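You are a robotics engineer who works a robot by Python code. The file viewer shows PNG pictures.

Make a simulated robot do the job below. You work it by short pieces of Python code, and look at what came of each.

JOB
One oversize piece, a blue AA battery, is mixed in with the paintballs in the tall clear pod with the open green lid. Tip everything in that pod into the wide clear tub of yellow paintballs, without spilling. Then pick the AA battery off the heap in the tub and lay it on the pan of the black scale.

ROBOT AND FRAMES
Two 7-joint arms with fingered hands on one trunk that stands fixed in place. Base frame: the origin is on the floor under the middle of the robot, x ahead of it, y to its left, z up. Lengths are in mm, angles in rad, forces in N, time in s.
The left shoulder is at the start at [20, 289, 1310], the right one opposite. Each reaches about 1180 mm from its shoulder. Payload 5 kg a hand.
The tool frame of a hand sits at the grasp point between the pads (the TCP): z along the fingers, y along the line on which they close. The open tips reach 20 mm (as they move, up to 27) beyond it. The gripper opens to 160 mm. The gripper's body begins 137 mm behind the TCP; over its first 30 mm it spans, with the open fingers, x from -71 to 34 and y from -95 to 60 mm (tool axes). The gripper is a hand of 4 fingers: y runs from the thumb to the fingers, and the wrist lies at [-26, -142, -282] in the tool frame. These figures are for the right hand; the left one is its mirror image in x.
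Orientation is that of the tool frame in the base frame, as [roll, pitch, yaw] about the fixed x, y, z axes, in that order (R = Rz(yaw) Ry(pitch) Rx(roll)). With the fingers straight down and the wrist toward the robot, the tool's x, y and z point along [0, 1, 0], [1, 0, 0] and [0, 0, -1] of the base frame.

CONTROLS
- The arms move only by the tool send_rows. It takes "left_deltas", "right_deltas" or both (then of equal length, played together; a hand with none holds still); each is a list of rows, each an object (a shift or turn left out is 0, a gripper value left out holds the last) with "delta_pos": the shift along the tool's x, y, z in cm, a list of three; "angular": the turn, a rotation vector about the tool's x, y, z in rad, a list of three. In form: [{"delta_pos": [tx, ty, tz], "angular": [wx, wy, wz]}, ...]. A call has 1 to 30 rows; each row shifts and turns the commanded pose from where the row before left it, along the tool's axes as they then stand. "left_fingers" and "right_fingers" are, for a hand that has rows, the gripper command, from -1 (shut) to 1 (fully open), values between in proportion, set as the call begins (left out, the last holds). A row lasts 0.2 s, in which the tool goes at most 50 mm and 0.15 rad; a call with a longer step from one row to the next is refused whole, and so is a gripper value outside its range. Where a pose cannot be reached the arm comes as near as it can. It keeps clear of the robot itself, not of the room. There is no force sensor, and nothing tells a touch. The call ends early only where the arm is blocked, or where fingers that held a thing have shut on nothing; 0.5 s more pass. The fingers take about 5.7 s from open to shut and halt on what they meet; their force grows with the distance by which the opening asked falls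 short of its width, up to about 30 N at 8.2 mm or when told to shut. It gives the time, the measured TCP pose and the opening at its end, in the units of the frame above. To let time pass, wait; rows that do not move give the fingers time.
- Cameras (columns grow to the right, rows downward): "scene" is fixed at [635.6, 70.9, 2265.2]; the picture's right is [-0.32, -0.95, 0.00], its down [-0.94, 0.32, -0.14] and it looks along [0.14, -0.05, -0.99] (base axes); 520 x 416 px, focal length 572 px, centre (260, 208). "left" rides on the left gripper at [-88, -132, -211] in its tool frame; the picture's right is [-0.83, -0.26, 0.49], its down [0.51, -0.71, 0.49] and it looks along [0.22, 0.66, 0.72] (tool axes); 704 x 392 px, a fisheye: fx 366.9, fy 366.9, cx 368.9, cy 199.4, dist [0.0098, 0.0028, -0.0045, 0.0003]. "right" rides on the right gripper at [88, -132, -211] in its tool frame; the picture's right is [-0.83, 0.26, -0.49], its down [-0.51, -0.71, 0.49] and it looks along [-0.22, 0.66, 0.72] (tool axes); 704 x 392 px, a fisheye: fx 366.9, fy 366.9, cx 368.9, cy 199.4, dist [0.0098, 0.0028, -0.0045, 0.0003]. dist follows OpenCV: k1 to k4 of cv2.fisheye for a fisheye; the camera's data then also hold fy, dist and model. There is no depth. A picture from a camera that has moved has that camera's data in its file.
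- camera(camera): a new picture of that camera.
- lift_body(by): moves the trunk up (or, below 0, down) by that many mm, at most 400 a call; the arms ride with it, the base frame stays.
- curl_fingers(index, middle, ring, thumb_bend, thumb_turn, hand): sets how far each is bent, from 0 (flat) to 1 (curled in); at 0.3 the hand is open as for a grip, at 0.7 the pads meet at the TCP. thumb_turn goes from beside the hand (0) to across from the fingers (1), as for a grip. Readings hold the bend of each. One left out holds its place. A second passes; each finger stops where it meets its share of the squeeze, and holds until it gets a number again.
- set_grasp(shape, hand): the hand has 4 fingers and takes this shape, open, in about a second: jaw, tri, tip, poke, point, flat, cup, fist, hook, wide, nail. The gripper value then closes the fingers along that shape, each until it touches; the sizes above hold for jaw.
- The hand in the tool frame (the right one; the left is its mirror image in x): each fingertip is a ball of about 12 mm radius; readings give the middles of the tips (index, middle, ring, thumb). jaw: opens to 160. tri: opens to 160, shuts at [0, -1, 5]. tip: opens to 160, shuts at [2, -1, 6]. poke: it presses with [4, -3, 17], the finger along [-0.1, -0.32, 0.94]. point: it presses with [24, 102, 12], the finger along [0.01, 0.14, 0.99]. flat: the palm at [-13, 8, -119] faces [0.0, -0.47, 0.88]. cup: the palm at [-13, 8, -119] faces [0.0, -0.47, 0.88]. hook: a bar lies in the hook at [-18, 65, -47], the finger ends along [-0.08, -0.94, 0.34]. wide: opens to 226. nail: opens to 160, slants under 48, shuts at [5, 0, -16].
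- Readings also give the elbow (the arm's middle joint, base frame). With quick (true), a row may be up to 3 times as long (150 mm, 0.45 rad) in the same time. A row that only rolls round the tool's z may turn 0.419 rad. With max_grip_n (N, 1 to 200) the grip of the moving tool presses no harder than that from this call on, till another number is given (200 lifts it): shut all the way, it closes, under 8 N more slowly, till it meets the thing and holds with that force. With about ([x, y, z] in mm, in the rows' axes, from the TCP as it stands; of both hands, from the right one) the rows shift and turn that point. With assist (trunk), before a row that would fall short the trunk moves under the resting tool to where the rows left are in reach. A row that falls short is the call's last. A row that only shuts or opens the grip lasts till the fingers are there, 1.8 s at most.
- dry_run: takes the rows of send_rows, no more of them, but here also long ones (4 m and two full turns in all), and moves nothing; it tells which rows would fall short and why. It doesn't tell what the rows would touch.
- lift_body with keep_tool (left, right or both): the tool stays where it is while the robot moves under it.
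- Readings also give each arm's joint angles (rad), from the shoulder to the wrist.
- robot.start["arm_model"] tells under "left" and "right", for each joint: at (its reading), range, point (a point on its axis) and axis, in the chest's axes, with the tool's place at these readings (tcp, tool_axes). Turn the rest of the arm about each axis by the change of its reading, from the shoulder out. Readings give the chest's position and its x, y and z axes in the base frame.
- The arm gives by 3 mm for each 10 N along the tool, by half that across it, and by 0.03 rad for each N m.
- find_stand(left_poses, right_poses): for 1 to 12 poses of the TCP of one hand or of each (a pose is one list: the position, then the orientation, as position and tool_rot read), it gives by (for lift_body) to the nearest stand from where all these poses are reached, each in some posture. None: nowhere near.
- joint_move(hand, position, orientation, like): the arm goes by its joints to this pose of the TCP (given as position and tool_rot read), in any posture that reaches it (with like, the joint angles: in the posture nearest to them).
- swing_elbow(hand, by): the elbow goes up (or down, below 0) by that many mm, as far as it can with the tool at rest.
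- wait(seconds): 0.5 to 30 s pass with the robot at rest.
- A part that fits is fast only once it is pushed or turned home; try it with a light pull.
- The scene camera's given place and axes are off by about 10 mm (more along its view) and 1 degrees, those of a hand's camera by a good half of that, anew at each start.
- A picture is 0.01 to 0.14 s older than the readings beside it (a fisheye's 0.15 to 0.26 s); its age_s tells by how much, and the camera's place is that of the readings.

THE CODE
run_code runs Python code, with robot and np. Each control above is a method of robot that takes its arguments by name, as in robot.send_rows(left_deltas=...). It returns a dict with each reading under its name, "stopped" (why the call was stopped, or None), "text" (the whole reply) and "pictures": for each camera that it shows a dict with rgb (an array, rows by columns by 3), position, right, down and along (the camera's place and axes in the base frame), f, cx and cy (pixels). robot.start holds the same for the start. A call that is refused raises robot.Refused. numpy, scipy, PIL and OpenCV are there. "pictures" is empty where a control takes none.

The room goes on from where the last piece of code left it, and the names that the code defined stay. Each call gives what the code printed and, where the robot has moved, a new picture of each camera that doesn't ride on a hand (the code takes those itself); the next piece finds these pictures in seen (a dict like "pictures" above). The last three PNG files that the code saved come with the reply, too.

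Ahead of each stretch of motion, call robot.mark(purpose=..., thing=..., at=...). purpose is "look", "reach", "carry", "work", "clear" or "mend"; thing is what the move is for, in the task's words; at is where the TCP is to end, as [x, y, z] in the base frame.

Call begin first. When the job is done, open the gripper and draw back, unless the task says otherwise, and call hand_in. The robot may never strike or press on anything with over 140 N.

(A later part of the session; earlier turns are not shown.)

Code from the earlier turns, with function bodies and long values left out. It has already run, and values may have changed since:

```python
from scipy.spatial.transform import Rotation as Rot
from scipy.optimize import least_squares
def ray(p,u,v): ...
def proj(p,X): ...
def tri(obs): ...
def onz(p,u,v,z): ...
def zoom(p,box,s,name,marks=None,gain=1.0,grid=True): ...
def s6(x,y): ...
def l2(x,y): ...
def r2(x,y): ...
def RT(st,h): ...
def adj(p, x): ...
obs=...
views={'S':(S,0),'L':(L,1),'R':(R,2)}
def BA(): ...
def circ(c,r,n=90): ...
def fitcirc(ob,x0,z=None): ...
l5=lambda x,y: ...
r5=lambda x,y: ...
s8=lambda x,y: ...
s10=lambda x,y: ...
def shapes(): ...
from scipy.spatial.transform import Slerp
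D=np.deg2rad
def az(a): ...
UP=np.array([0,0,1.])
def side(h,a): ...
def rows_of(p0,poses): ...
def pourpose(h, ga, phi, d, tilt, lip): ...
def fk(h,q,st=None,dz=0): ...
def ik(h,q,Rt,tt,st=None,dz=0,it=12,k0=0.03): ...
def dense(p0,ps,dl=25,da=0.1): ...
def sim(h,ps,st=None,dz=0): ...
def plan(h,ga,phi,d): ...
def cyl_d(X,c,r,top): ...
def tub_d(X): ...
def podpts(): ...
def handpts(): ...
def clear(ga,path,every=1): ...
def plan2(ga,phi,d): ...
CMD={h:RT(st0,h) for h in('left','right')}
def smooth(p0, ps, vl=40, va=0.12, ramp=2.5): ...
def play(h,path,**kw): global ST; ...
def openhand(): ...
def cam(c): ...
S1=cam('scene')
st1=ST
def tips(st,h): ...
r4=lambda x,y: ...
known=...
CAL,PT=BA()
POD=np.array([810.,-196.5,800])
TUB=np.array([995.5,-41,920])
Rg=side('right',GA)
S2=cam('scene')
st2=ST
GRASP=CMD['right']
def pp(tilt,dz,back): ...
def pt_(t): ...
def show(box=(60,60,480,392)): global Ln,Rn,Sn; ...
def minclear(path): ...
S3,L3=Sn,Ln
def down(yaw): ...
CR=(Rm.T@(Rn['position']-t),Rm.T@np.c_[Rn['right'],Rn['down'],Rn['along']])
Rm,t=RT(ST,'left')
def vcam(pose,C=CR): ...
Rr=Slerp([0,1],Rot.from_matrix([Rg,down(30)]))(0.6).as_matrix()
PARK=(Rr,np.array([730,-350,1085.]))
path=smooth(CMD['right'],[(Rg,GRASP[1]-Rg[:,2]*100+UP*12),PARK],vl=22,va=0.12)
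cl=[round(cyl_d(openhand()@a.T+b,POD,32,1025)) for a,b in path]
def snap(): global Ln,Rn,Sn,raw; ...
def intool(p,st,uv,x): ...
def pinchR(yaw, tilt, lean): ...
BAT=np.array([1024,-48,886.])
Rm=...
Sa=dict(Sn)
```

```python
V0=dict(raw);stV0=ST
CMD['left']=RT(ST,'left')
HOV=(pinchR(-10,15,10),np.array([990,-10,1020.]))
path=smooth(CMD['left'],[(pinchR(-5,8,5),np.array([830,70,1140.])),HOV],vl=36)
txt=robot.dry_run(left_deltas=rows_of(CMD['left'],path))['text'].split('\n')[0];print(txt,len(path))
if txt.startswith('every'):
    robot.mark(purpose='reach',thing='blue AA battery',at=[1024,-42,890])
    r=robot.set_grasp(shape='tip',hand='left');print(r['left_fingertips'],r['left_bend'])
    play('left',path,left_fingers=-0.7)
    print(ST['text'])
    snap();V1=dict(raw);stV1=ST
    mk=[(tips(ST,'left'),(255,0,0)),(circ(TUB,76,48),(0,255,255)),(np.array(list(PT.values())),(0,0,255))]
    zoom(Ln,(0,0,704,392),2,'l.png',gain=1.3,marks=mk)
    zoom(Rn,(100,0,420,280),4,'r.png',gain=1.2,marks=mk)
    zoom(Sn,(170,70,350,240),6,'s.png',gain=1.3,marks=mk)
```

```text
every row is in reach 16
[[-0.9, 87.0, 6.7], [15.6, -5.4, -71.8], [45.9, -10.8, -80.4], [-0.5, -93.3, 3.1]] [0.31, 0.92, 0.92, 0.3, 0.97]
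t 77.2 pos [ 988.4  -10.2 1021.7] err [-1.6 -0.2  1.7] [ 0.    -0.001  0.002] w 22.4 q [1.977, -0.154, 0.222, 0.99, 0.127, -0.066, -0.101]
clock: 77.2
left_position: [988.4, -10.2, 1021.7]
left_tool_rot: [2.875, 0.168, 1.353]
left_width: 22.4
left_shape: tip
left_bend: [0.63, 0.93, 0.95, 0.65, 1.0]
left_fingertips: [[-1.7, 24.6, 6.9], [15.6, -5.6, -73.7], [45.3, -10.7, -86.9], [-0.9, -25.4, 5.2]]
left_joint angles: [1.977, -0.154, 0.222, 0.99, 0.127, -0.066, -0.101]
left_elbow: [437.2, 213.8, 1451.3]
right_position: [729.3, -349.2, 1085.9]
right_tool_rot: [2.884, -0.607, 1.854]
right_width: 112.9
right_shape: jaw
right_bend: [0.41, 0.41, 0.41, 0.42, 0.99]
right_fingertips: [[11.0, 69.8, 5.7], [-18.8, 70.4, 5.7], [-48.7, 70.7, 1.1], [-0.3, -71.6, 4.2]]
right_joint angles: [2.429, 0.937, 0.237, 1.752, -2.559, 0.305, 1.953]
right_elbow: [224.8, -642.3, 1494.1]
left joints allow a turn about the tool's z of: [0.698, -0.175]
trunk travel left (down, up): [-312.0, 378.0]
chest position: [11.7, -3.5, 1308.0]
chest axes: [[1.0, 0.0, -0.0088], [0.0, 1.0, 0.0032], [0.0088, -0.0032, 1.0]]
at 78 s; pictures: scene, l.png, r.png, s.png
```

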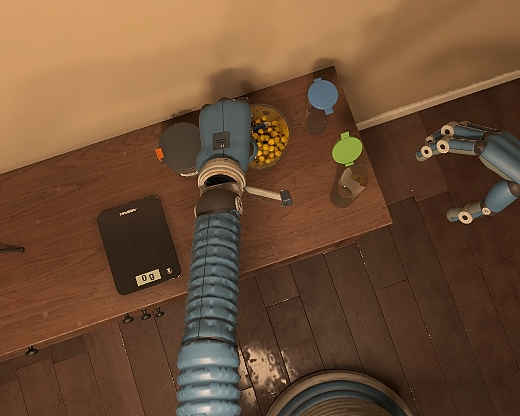

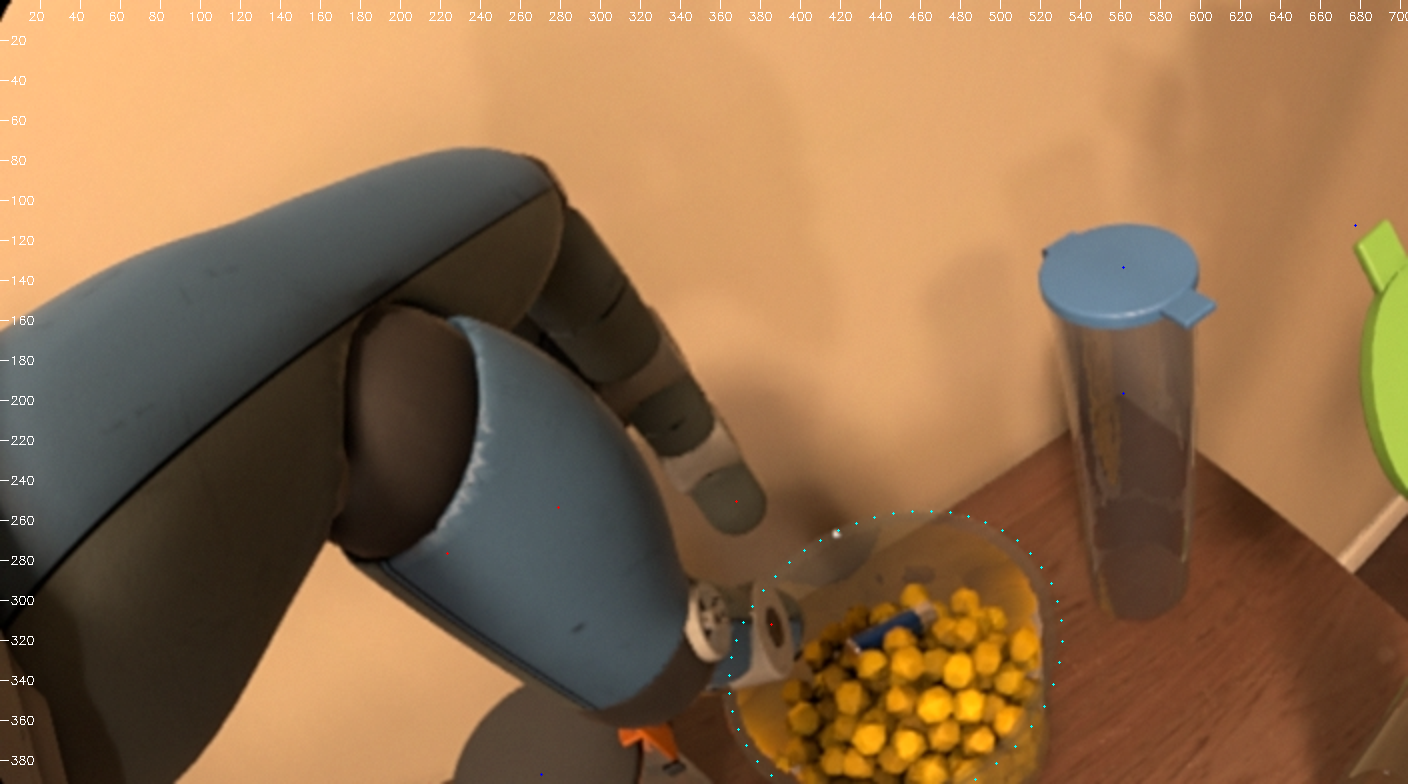

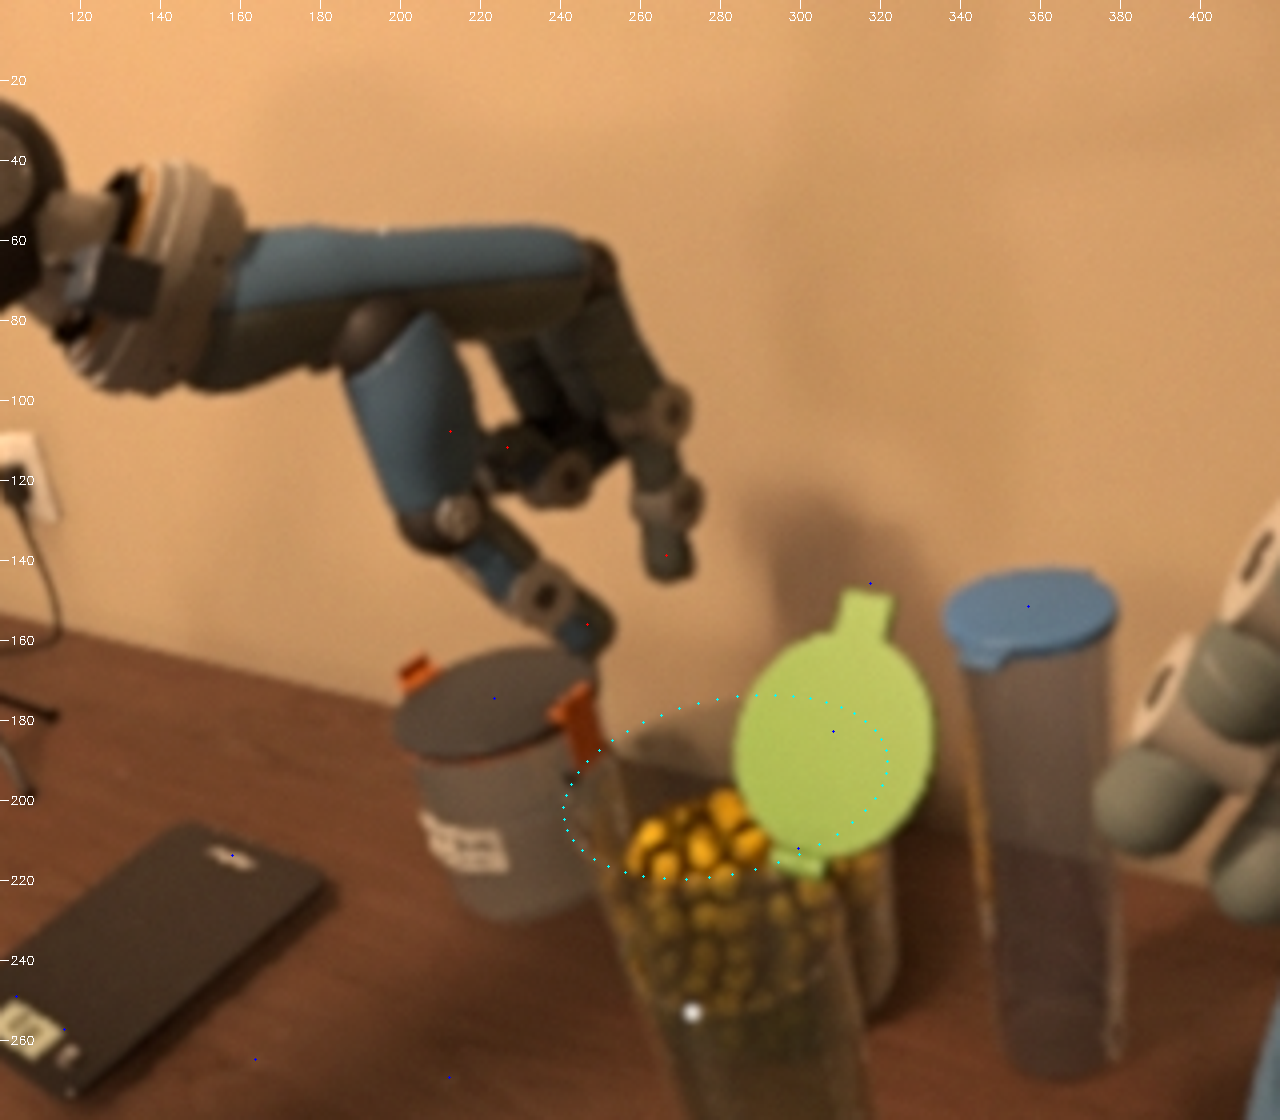

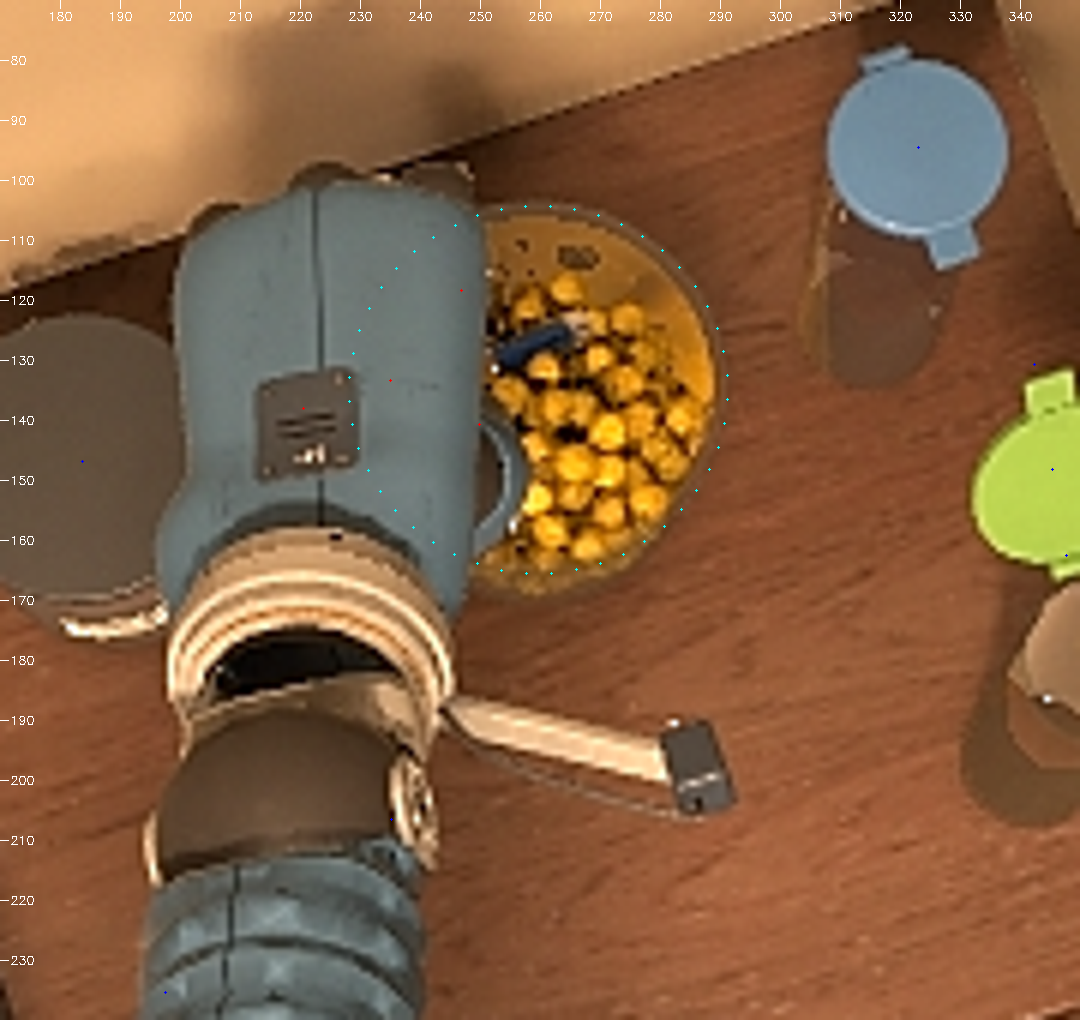

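```python
def avg(c,i,n=4):
    ps_=[cam(c) for _ in range(n)];p=adj(ps_[0],CAL[i]);p['rgb']=np.mean([q['rgb'].astype(float) for q in ps_],0);return p
La=avg('left',1)
zoom(La,(385,275,535,392),9,'l.png',gain=1.3)
zoom(Sa,(228,108,292,170),18,'s.png',gain=1.1)
Ra=avg('right',2)
zoom(Ra,(180,70,320,230),7,'r.png',gain=1.7,marks=[(tips(ST,'left'),(255,0,0))])
print(La['position'])
```

```text
[ 813.59311326  -26.03479973 1194.58485385]
at 78 s; pictures: l.png, s.png, r.png
```

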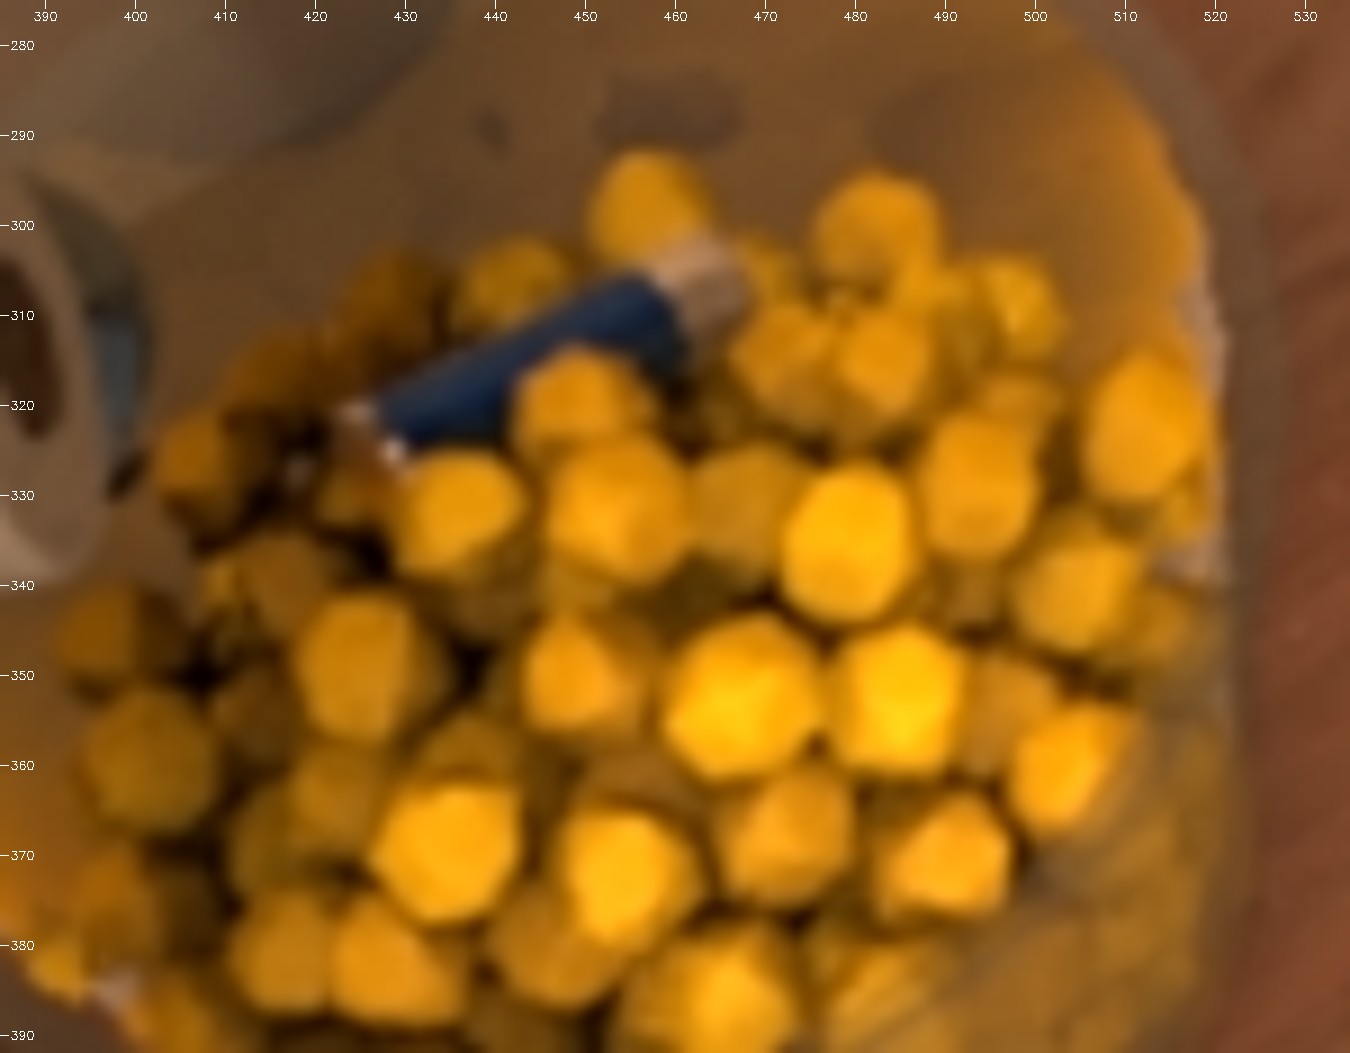

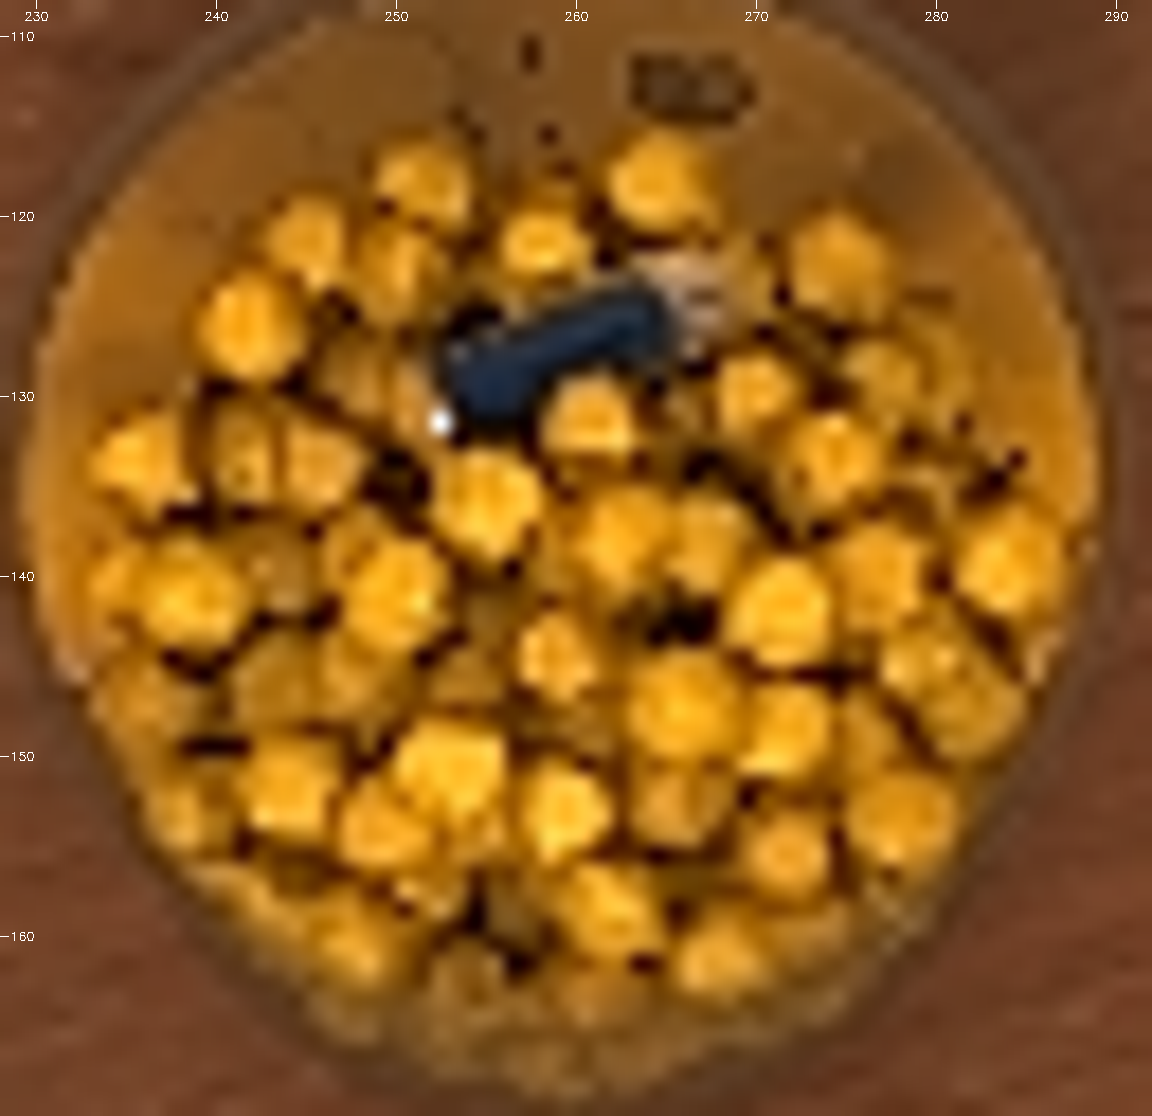

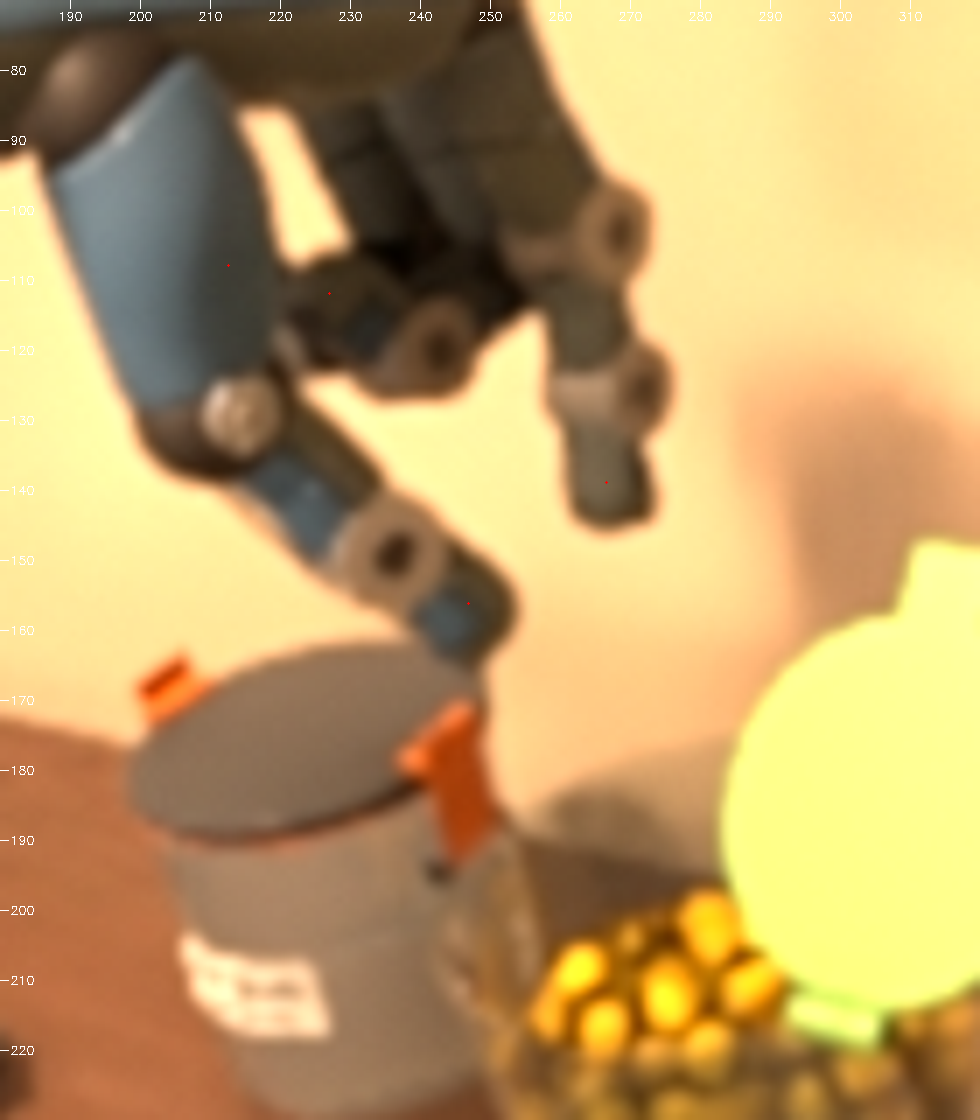

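```python
B={1:((648,210),(660,178),(572,287)),2:((878,230),(840,262),None),3:((515,295),(545,243),(450,340)),4:((392,305),(425,186),(345,375)),5:((285,385),(305,243),(232,457)),
6:((212,470),(252,325),(175,520)),7:((585,405),(588,420),(520,390)),8:((455,512),(487,500),(418,465)),9:((620,510),(622,535),(565,445)),10:((755,505),(705,545),None),
11:((848,545),(780,612),(758,460)),12:((978,485),(878,575),(860,420)),13:((1143,428),(1010,562),(1005,403)),14:((742,697),(682,705),(672,585)),15:((897,700),(785,730),(812,600)),
16:((583,678),(557,655),(548,583)),17:((368,665),(395,592),(340,600)),18:((445,850),(450,768),(440,705)),19:((625,875),(562,810),(582,732)),20:((785,840),(680,800),None),
21:((945,860),(788,852),None),22:((1068,765),(900,820),None),23:((150,762),(190,600),(150,728)),24:((118,640),(140,463),(98,680)),25:((283,585),(320,465),None),
26:((785,360),(757,390),(690,370)),27:((882,360),(835,455),None),28:((1078,593),(925,662),None),29:((395,965),(385,830),None),30:((290,950),(288,788),None),31:((725,990),(608,910),None),
'band':((665,315),(655,315),None),'endR':((735,275),(720,290),None),'endL':((362,440),(425,385),None)}
views.update({'La':(V1['left'],1),'L0':(V0['left'],1),'Ra':(V1['right'],2)})
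for k,(a,b,c) in B.items():
    o={'La':(385+a[0]/9,275+a[1]/9),'S':(228+b[0]/18,108+b[1]/18)}
    if c: o['L0']=(465+c[0]/16,75+c[1]/16)
    obs['b%s'%k]=o
obs['blue'].update(La=(559.6,135.5),L0=(420+500/4,48/4),Ra=(100+1030/4,608/4));obs['logo']['Ra']=(100+232/4,857/4);obs['grey']['Ra']=(180+333/7,70+735/7)
obs['dark']['L0']=(420+1036/4,625/4)
TL=tips(stV1,'left')
known+=[('La',TL[0],(368.3,252.3)),('Ra',TL[0],(180+610/7,70+488/7)),('Ra',TL[3],(180+467/7,70+610/7))]
def BA2():
    names=list(obs);vn=[k for k in views if views[k][1]>0]
    X0=np.array([tri([(adj(views[v][0],CAL[views[v][1]]),*uv) for v,uv in obs[n].items()])[0] for n in names]);n0=18+6*len(vn)
    idx={v:([i for i,n in enumerate(names) if v in obs[n]],np.array([obs[n][v] for n in names if v in obs[n]])) for v in views}
    def getV(x):
        c=x[:18].reshape(3,6);e=x[18:n0].reshape(-1,6)
        V0_={k:adj(p,c[i]) for k,(p,i) in views.items()};V=dict(V0_)
        for k,ei in zip(vn,e): V[k]=adj(V[k],ei)
        return c,e,V0_,V
    def f(x):
        c,e,V0_,V=getV(x);X=x[n0:].reshape(-1,3);r=[]
        for v,(ii,uv) in idx.items():
            if len(ii): r+=list(((proj(V[v],X[ii])-uv)/0.6).ravel())
        for v,Xi,uv in known: r+=list((proj((V0_ if np.linalg.norm(Xi-V[v]['position'])<360 else V)[v],Xi)[0]-uv)/1.0)
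        r+=list(c[0,:3]/[7,7,12])+list(c[0,3:]/0.011)
        for i in (1,2): r+=list(c[i,:3]/[4,4,8])+list(c[i,3:]/0.007)
        r+=list((e/[.8,.8,.8,.002,.002,.002]).ravel())
        Dd=dict(zip(names,X))
        for grp in (['FR','dark','BR','sp1','sp2'],['logo','dTR','dTL','dBL']):
            z=np.array([Dd[n][2] for n in grp]); r+=list((z-z.mean())/0.7)
        return np.array(r)
    s=least_squares(f,np.r_[CAL.ravel(),np.zeros(n0-18),X0.ravel()],x_scale='jac',loss='soft_l1',max_nfev=40)
    c,e,_,V=getV(s.x);print(s.cost);print(c.round(4));print(dict(zip(vn,e.round(4).tolist())))
    return c,dict(zip(names,s.x[n0:].reshape(-1,3))),V
CAL,PT,VV=BA2()
for k,v in PT.items(): print(k,v.round(1))
print(np.linalg.norm(PT['bendR']-PT['bendL']))
```

```text
32.510439232904005
[[-2.3095  0.6887  4.1237  0.0022 -0.0068 -0.0012]
 [-2.2797 -0.5824 13.321  -0.0115 -0.0131  0.0014]
 [-2.824   0.4211 -2.9243  0.0005 -0.0023  0.0091]]
{'L': [-0.1481, 0.0583, 0.155, -0.0001, -0.0008, 0.0002], 'R': [0.3801, 0.0341, -0.2235, -0.0001, 0.0001, 0.0005], 'R1': [0.199, -0.0807, 0.1631, 0.0001, 0.0014, -0.0005], 'L1': [-0.0296, -0.0542, -0.0556, 0.0002, 0.0, -0.0003], 'La': [-0.0576, -0.2288, -0.3813, 0.0007, -0.0004, -0.0001], 'L0': [0.147, 0.0729, 0.2117, -0.0009, 0.0006, 0.0003], 'Ra': [0.0094, -0.0772, -0.0362, 0.0005, -0.0002, 0.0003]}
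FR [ 697.8 -299.1  798.9]
dark [ 741.9 -290.6  799.1]
BR [1144.9 -299.5  799. ]
sp1 [868.3  71.5 798.9]
sp2 [828.7 186.9 798.9]
logo [941.2 334.6 816.1]
dTR [777.8 304.1 816. ]
dTL [779.3 366.5 816. ]
dBL [752.7 366.6 816.1]
knob [687.  175.4 656.1]
grey [1031.3  143.3  910.4]
blue [1010.3 -196.1 1023.6]
green [ 872.8 -195.7 1047.6]
tab [ 904.  -195.4 1082.8]
hinge [ 845.9 -195.5 1021.7]
b1 [1047.4  -69.8  868.9]
b2 [1029.   -90.8  865.6]
b3 [1040.8  -50.1  877.9]
b4 [1056.6  -37.9  867.4]
b5 [1056.   -21.   865.1]
b6 [1045.6   -8.8  871.4]
b7 [1011.1  -48.3  894.4]
b8 [1003.9  -30.5  900.2]
b9 [992.4 -45.2 902.1]
b10 [989.3 -57.4 894. ]
b11 [975.6 -62.3 900.3]
b12 [976.5 -77.2 895. ]
b13 [975.8 -96.1 885.9]
b14 [969.  -45.4 896.6]
b15 [963.2 -58.8 888.7]
b16 [981.1 -33.1 895.6]
b17 [997.7 -14.5 892.6]
b18 [970.  -12.8 899.1]
b19 [961.5 -26.5 890.8]
b20 [958.7 -42.  884.2]
b21 [946.9 -54.  885.1]
b22 [944.1 -68.1 894.8]
b23 [1009.1   12.2  878.9]
b24 [1034.8   11.2  865.1]
b25 [1020.9  -10.3  879.2]
b26 [1010.6  -70.6  881.7]
b27 [995.2 -77.  895.4]
b28 [967.8 -81.6 877.9]
b29 [966.7  -2.3 889. ]
b30 [979.1   7.5 879.4]
b31 [947.7 -29.1 884.1]
bband [1026.7  -62.9  877.9]
bendR [1027.9  -72.4  875.7]
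bendL [1023.1  -26.3  893.2]
49.60322020397354
at 78 s; pictures: none, as the robot has not moved
```

```python
Sc,Lc,Rc=VV['S'],VV['L'],VV['R'];sh=shapes()
LA=dict(VV['La']);LA['rgb']=La['rgb']
Rm,t=RT(stV1,'left')
def onplane(p,uv,x):
    o,d=ray(p,*uv);o=Rm.T@(o-t);d=Rm.T@d;return (o+d*(x-o[0])/d[0]).round(1)
r7=lambda x,y:(180+x/7,70+y/7)
for n,xy,x in [('DIP',(645,385),-15),('PIP',(620,230),-17),('IP',(396,552),-16),('tMCP',(240,412),-18),('midDIP',(440,347),4)]: print(n,onplane(VV['Ra'],r7(*xy),x))
a=sh[0]
zoom(LA,(340,235,560,392),6,'l.png',gain=1.6,marks=[(circ(a[:3],76),(0,255,255)),(circ(a[:3],70),(255,0,255)),(np.array([v for k,v in PT.items() if k[0]=='b']),(0,0,255))])
```

```text
tub rim (array([997.3, -39.8, 918.1,  77.4]), array([ 0.5, -1.4, -2. , -0.5,  0. ,  1.3, -0. ,  1.3, -0.7,  1. , -0.3,  0.8,  0.3, -1.1,  0.8]))
pod rim (array([ 810.7, -196.4, 1019.4,   31.9]), array([-1.8, -0.8,  0.3,  0.2,  0.8,  1.2,  0.4,  0.2, -1.6,  0.6,  0.5]))
pod base (array([ 810.4, -198. ,  801.9,   32. ]), array([ 0.8, -1.4,  0.9,  0.4,  1.4,  0.9, -1.4, -1.5, -0.5,  0.3,  0. ]))
tub base (array([996.8, -42.3, 801.9,  64.3]), array([ 0.2,  0.7, -0.3,  1.5, -1.3, -0.7, -0.8, -0.3,  0.9,  0. ]))
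DIP [-15.   40.7 -13.2]
PIP [-17.   54.7 -50.2]
IP [-16.  -41.3 -25.7]
tMCP [-18.  -56.1 -77.7]
midDIP [  4.    6.7 -49.5]
at 78 s; pictures: l.png
```

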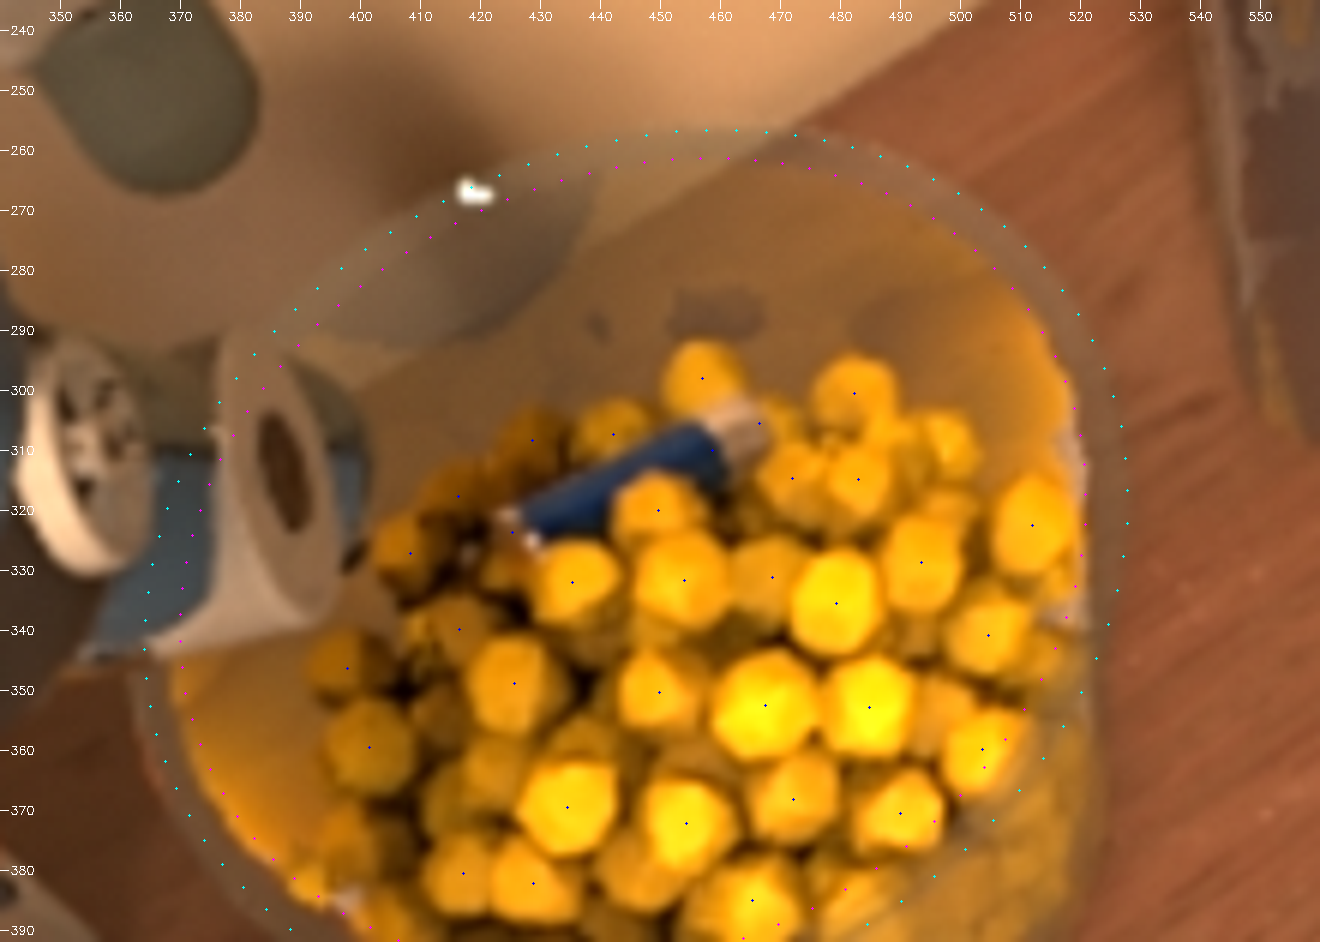

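```python
TUB=np.array([997.3,-39.8,918.])
BALLS={k:v for k,v in PT.items() if k[0]=='b' and k[1:].isdigit()};BX=np.array(list(BALLS.values()))
EL,ER=PT['bendL'],PT['bendR'];U=(ER-EL)/np.linalg.norm(ER-EL)
def fing(w):
    d=(w-22.4)/2
    I=np.array([(-1.7,24.6+d,6.9,12),(-3,40.7+.72*d,-13.2,12),(-5,54.7+.4*d,-50,13)]);T=np.array([(-1,-25.4-d,5.2,14),(-1,-41.3-.8*d,-25.7,15),(-3,-56-.4*d,-78,17)])
    seg=lambda A:np.vstack([np.linspace(A[0],A[1],6),np.linspace(A[1],A[2],9)[1:]])
    return seg(I),seg(T),np.array([(16,7,-49,13),(18,35,-55,13),(46,3,-60,13),(46,30,-65,13)],float)
def wallc(W,r):
    rr=np.hypot(W[:,0]-TUB[0],W[:,1]-TUB[1]);dz=W[:,2]-TUB[2]
    return (np.where(dz<0,71+dz*0.08-rr,np.hypot(np.maximum(np.abs(rr-73.5)-2.5,0),dz))-r).min()
def ev(pose,w):
    Rm,t=pose;I,T,M=fing(w);WI,WT,WM=[A[:,:3]@Rm.T+t for A in (I,T,M)]
    W=np.vstack([WI,WT]);r=np.r_[I[:,3],T[:,3]]
    ov=np.maximum(0,-(np.linalg.norm(BX[:,None]-W[None],axis=2)-r-7.3).min(1))
    BP=EL+np.outer(np.linspace(4,46,22),U)
    bi=(np.linalg.norm(BP[:,None]-WI[None],axis=2)-I[:,3]-7).min();bt=(np.linalg.norm(BP[:,None]-WT[None],axis=2)-T[:,3]-7).min()
    return dict(wall=round(min(wallc(WI,I[:,3]),wallc(WT,T[:,3]),wallc(WM,M[:,3])),1),ov={k:int(o) for k,o in zip(BALLS,ov) if o>1},sum=int(ov.sum()),bat=(round(bi,1),round(bt,1)),idx=WI[0].round(),th=WT[0].round(),ip=WT[5].round())
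shp=fk('left',ST['left_joint angles'],ST)[3][1]
res=[]
for yaw in range(-30,31,10):
  for tilt in range(0,36,5):
    for lean in range(-10,51,10):
        Rm=pinchR(yaw,tilt,lean);c=EL+U*12+UP*1.5;t=c-Rm@[-1.3,0.6,6]
        d=t+Rm@[26,-142,-282]-shp
        if np.hypot(*d[:2])>845: continue
        e=ev((Rm,t),17)
        if e['wall']>-1.5: res.append((e['sum'],yaw,tilt,lean,round(np.linalg.norm(d)),round(np.hypot(*d[:2])),round(float(np.rad2deg(np.arcsin(Rm[:,1]@U)))),e))
res.sort(key=lambda x:x[0])
for r in res[:14]: print(r)
```

```text
(28, -30, 25, 10, 866, 836, 20, {'wall': np.float64(1.2), 'ov': {'b8': 4, 'b17': 17, 'b18': 6}, 'sum': 28, 'bat': (np.float64(1.5), np.float64(-0.2)), 'idx': array([1041.,  -48.,  899.]), 'th': array([1006.,  -26.,  881.]), 'ip': array([985.,  -8., 902.])})
(32, -20, 20, 20, 873, 844, 15, {'wall': np.float64(2.8), 'ov': {'b8': 7, 'b16': 3, 'b17': 13, 'b18': 7}, 'sum': 32, 'bat': (np.float64(2.0), np.float64(0.7)), 'idx': array([1043.,  -45.,  897.]), 'th': array([1004.,  -29.,  883.]), 'ip': array([983., -11., 905.])})
(33, -30, 20, 0, 857, 834, 23, {'wall': np.float64(6.0), 'ov': {'b8': 7, 'b16': 3, 'b17': 15, 'b18': 7}, 'sum': 33, 'bat': (np.float64(1.1), np.float64(-0.4)), 'idx': array([1042.,  -48.,  897.]), 'th': array([1005.,  -26.,  883.]), 'ip': array([983., -13., 907.])})
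(34, -30, 25, 0, 845, 816, 20, {'wall': np.float64(4.4), 'ov': {'b8': 5, 'b16': 3, 'b17': 14, 'b18': 10}, 'sum': 34, 'bat': (np.float64(1.6), np.float64(-0.2)), 'idx': array([1041.,  -48.,  899.]), 'th': array([1006.,  -26.,  881.]), 'ip': array([982., -12., 902.])})
(34, -20, 15, 0, 860, 842, 18, {'wall': np.float64(1.8), 'ov': {'b3': 1, 'b8': 9, 'b9': 1, 'b16': 8, 'b17': 9, 'b18': 4}, 'sum': 34, 'bat': (np.float64(1.7), np.float64(0.5)), 'idx': array([1044.,  -45.,  895.]), 'th': array([1003.,  -29.,  885.]), 'ip': array([981., -21., 911.])})
(34, -10, 15, 0, 857, 838, 9, {'wall': np.float64(0.7), 'ov': {'b7': 1, 'b8': 9, 'b9': 6, 'b16': 13, 'b17': 3}, 'sum': 34, 'bat': (np.float64(2.4), np.float64(1.5)), 'idx': array([1045.,  -41.,  895.]), 'th': array([1002.,  -33.,  885.]), 'ip': array([978., -29., 911.])})
(35, -30, 15, -10, 858, 840, 26, {'wall': np.float64(3.8), 'ov': {'b3': 2, 'b8': 9, 'b16': 6, 'b17': 12, 'b18': 5}, 'sum': 35, 'bat': (np.float64(0.5), np.float64(-0.6)), 'idx': array([1042.,  -48.,  895.]), 'th': array([1005.,  -26.,  885.]), 'ip': array([981., -19., 910.])})
(35, -20, 15, -10, 858, 839, 18, {'wall': np.float64(2.0), 'ov': {'b3': 1, 'b8': 9, 'b9': 3, 'b16': 11, 'b17': 6, 'b18': 2}, 'sum': 35, 'bat': (np.float64(1.7), np.float64(0.6)), 'idx': array([1044.,  -45.,  895.]), 'th': array([1003.,  -30.,  885.]), 'ip': array([979., -26., 910.])})
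(35, -20, 20, 10, 855, 830, 15, {'wall': np.float64(4.0), 'ov': {'b8': 7, 'b16': 6, 'b17': 11, 'b18': 8}, 'sum': 35, 'bat': (np.float64(2.0), np.float64(0.7)), 'idx': array([1043.,  -45.,  897.]), 'th': array([1004.,  -29.,  883.]), 'ip': array([981., -16., 906.])})
(36, -30, 20, -10, 844, 820, 23, {'wall': np.float64(6.5), 'ov': {'b8': 7, 'b16': 6, 'b17': 12, 'b18': 8}, 'sum': 36, 'bat': (np.float64(1.1), np.float64(-0.4)), 'idx': array([1042.,  -48.,  897.]), 'th': array([1005.,  -26.,  883.]), 'ip': array([980., -18., 906.])})
(36, -20, 20, 0, 845, 822, 15, {'wall': np.float64(4.7), 'ov': {'b8': 8, 'b16': 9, 'b17': 9, 'b18': 8}, 'sum': 36, 'bat': (np.float64(2.0), np.float64(0.7)), 'idx': array([1043.,  -45.,  897.]), 'th': array([1004.,  -30.,  883.]), 'ip': array([979., -21., 907.])})
(36, -10, 15, 10, 856, 835, 9, {'wall': np.float64(0.3), 'ov': {'b7': 1, 'b8': 9, 'b9': 4, 'b16': 11, 'b17': 5, 'b18': 3}, 'sum': 36, 'bat': (np.float64(2.4), np.float64(1.5)), 'idx': array([1045.,  -42.,  895.]), 'th': array([1002.,  -33.,  885.]), 'ip': array([980., -24., 910.])})
(36, -10, 15, 20, 861, 837, 9, {'wall': np.float64(-0.4), 'ov': {'b7': 1, 'b8': 9, 'b9': 2, 'b16': 9, 'b17': 8, 'b18': 6}, 'sum': 36, 'bat': (np.float64(2.4), np.float64(1.5)), 'idx': array([1045.,  -42.,  895.]), 'th': array([1002.,  -33.,  885.]), 'ip': array([981., -18., 909.])})
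(37, -20, 20, -10, 842, 819, 15, {'wall': np.float64(4.8), 'ov': {'b8': 8, 'b9': 2, 'b16': 13, 'b17': 7, 'b18': 5}, 'sum': 37, 'bat': (np.float64(2.1), np.float64(0.8)), 'idx': array([1043.,  -45.,  897.]), 'th': array([1003.,  -30.,  883.]), 'ip': array([977., -26., 906.])})
at 78 s; pictures: none, as the robot has not moved
```

```python
RP=pinchR(-13,18,10);W0=19.
def byth(p,w=W0,Rm=None):
    Rm=RP if Rm is None else Rm
    return Rm,np.array(p,float)-Rm@fing(w)[1][0,:3]
keys=[byth(p) for p in [(1003,-10,932),(1004,-12,918),(1004,-18,903),(1003,-29,897),(1002.5,-33,888)]]
for k in dense(keys[0],keys[1:],dl=7)[0]: print(k[1].round(1),ev(k,W0))
print(robot.dry_run(left_deltas=rows_of(CMD['left'],dense(CMD['left'],keys)[0]))['text'])
sim('left',keys,ST)
```

```text
[1024.2  -13.6  939.4] {'wall': np.float64(16.8), 'ov': {}, 'sum': 0, 'bat': (np.float64(35.4), np.float64(24.2)), 'idx': array([1047.,  -22.,  940.]), 'th': array([1003.,  -11.,  927.]), 'ip': array([980.,   0., 951.])}
[1024.6  -14.2  934.7] {'wall': np.float64(13.3), 'ov': {}, 'sum': 0, 'bat': (np.float64(31.3), np.float64(20.2)), 'idx': array([1047.,  -22.,  936.]), 'th': array([1004.,  -11.,  923.]), 'ip': array([981.,  -1., 947.])}
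[1024.9  -14.9  930. ] {'wall': np.float64(10.3), 'ov': {}, 'sum': 0, 'bat': (np.float64(27.4), np.float64(16.3)), 'idx': array([1047.,  -23.,  931.]), 'th': array([1004.,  -12.,  918.]), 'ip': array([981.,  -1., 942.])}
[1024.9  -16.9  925. ] {'wall': np.float64(8.3), 'ov': {}, 'sum': 0, 'bat': (np.float64(23.0), np.float64(12.0)), 'idx': array([1047.,  -25.,  926.]), 'th': array([1004.,  -14.,  913.]), 'ip': array([981.,  -3., 937.])}
[1024.9  -18.9  920. ] {'wall': np.float64(7.0), 'ov': {'b8': 4, 'b17': 4}, 'sum': 9, 'bat': (np.float64(18.8), np.float64(8.0)), 'idx': array([1047.,  -27.,  921.]), 'th': array([1004.,  -16.,  908.]), 'ip': array([981.,  -5., 932.])}
[1024.9  -20.9  915. ] {'wall': np.float64(5.6), 'ov': {'b8': 8, 'b17': 8}, 'sum': 17, 'bat': (np.float64(15.0), np.float64(4.5)), 'idx': array([1047.,  -29.,  916.]), 'th': array([1004.,  -18.,  903.]), 'ip': array([981.,  -7., 927.])}
[1024.4  -26.4  912. ] {'wall': np.float64(5.8), 'ov': {'b8': 14, 'b17': 8}, 'sum': 22, 'bat': (np.float64(12.9), np.float64(1.6)), 'idx': array([1047.,  -35.,  913.]), 'th': array([1004.,  -24.,  900.]), 'ip': array([980., -13., 924.])}
[1023.9  -31.9  909. ] {'wall': np.float64(5.2), 'ov': {'b8': 17, 'b9': 2, 'b16': 2, 'b17': 6}, 'sum': 29, 'bat': (np.float64(11.5), np.float64(0.2)), 'idx': array([1046.,  -40.,  910.]), 'th': array([1003.,  -29.,  897.]), 'ip': array([980., -18., 921.])}
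[1023.6  -33.9  904.5] {'wall': np.float64(3.7), 'ov': {'b7': 2, 'b8': 14, 'b9': 3, 'b16': 6, 'b17': 6, 'b18': 1}, 'sum': 34, 'bat': (np.float64(8.8), np.float64(-0.2)), 'idx': array([1046.,  -42.,  905.]), 'th': array([1003.,  -31.,  892.]), 'ip': array([980., -20., 916.])}
[1023.4  -35.9  900. ] {'wall': np.float64(2.3), 'ov': {'b7': 2, 'b8': 11, 'b9': 4, 'b16': 9, 'b17': 6, 'b18': 3}, 'sum': 38, 'bat': (np.float64(6.3), np.float64(0.5)), 'idx': array([1046.,  -44.,  901.]), 'th': array([1002.,  -33.,  888.]), 'ip': array([979., -22., 912.])}
every row is in reach
left fingertips at the last pose, as now bent (base frame): [[1046.0, -44.0, 903.0], [1003.0, -1.0, 967.0], [1002.0, 30.0, 972.0], [1000.0, -31.0, 889.0]]
   [ 1.69 -0.11  0.35  0.66  0.02 -0.1  -0.23] 0.0 elb [ 467.  225. 1330.] wr [ 827.  110. 1160.] tcp [1024.  -13.  944.]
   [ 1.66 -0.12  0.36  0.62  0.01 -0.11 -0.23] 0.0 elb [ 467.  222. 1315.] wr [ 828.  108. 1146.] tcp [1025.  -15.  930.]
   [ 1.62 -0.13  0.35  0.58  0.01 -0.11 -0.23] 0.0 elb [ 466.  216. 1298.] wr [ 828.  102. 1131.] tcp [1025.  -21.  915.]
   [ 1.6  -0.16  0.33  0.54  0.01 -0.12 -0.21] 0.0 elb [ 464.  206. 1289.] wr [ 827.   91. 1125.] tcp [1024.  -32.  909.]
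   [ 1.58 -0.17  0.32  0.51  0.01 -0.13 -0.2 ] 0.0 elb [ 463.  202. 1278.] wr [ 826.   87. 1116.] tcp [1023.  -36.  900.]
at 78 s; pictures: scene
```

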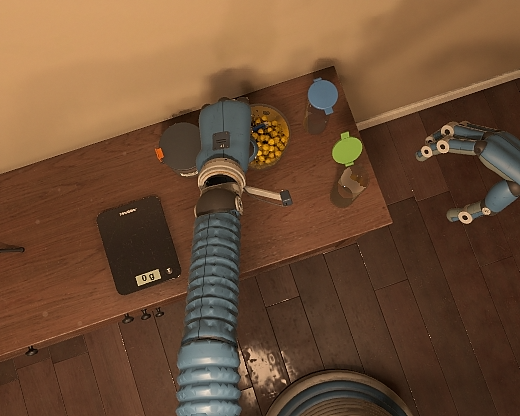

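```python
play('left',smooth(CMD['left'],keys[:2],vl=14,ramp=3),left_fingers=-0.745)
def batpts(EL,ER):
    u=(ER-EL)/np.linalg.norm(ER-EL);a=np.cross(u,UP);a/=np.linalg.norm(a);b=np.cross(u,a);an=np.linspace(0,2*np.pi,14,endpoint=False)
    c=7*(np.outer(np.cos(an),a)+np.outer(np.sin(an),b));return np.vstack([EL+c,ER+c])
def look(box=(310,200,510,370),mark=True):
    global Lb,Rb,Sb
    Lb=avg('left',1,3);Rb=avg('right',2,2);Sb=avg('scene',0,2)
    mk=[(tips(ST,'left')[[0,3]],(255,0,0)),(circ(TUB,76,48),(0,255,255))]
    if mark: mk+=[(BX,(0,0,255)),(batpts(EL,ER),(0,255,0))]
    zoom(Lb,box,6,'l.png',gain=1.7,marks=mk);zoom(Rb,(200,110,360,270),6,'r.png',gain=1.4,marks=mk[:2]);zoom(Sb,(215,90,305,180),10,'s.png',gain=1.3,marks=mk)
    print(tips(ST,'left')[[0,3]].round(1),ST['left_fingertips'])
look()
```

```text
t 80.7 pos [1023.8  -13.2  933.1] err [-1.1  1.7  3.1] [-0.001  0.    -0.002] w 22.1 q [1.703, -0.098, 0.368, 0.71, 0.035, -0.063, -0.264]
[[1046.4  -21.5  935. ]
 [1003.4   -9.2  921.9]] [[-1.9, 23.3, 6.0], [15.6, -5.6, -73.7], [45.3, -10.7, -86.9], [0.0, -23.2, 4.3]]
at 81 s; pictures: scene, l.png, r.png, s.png
```

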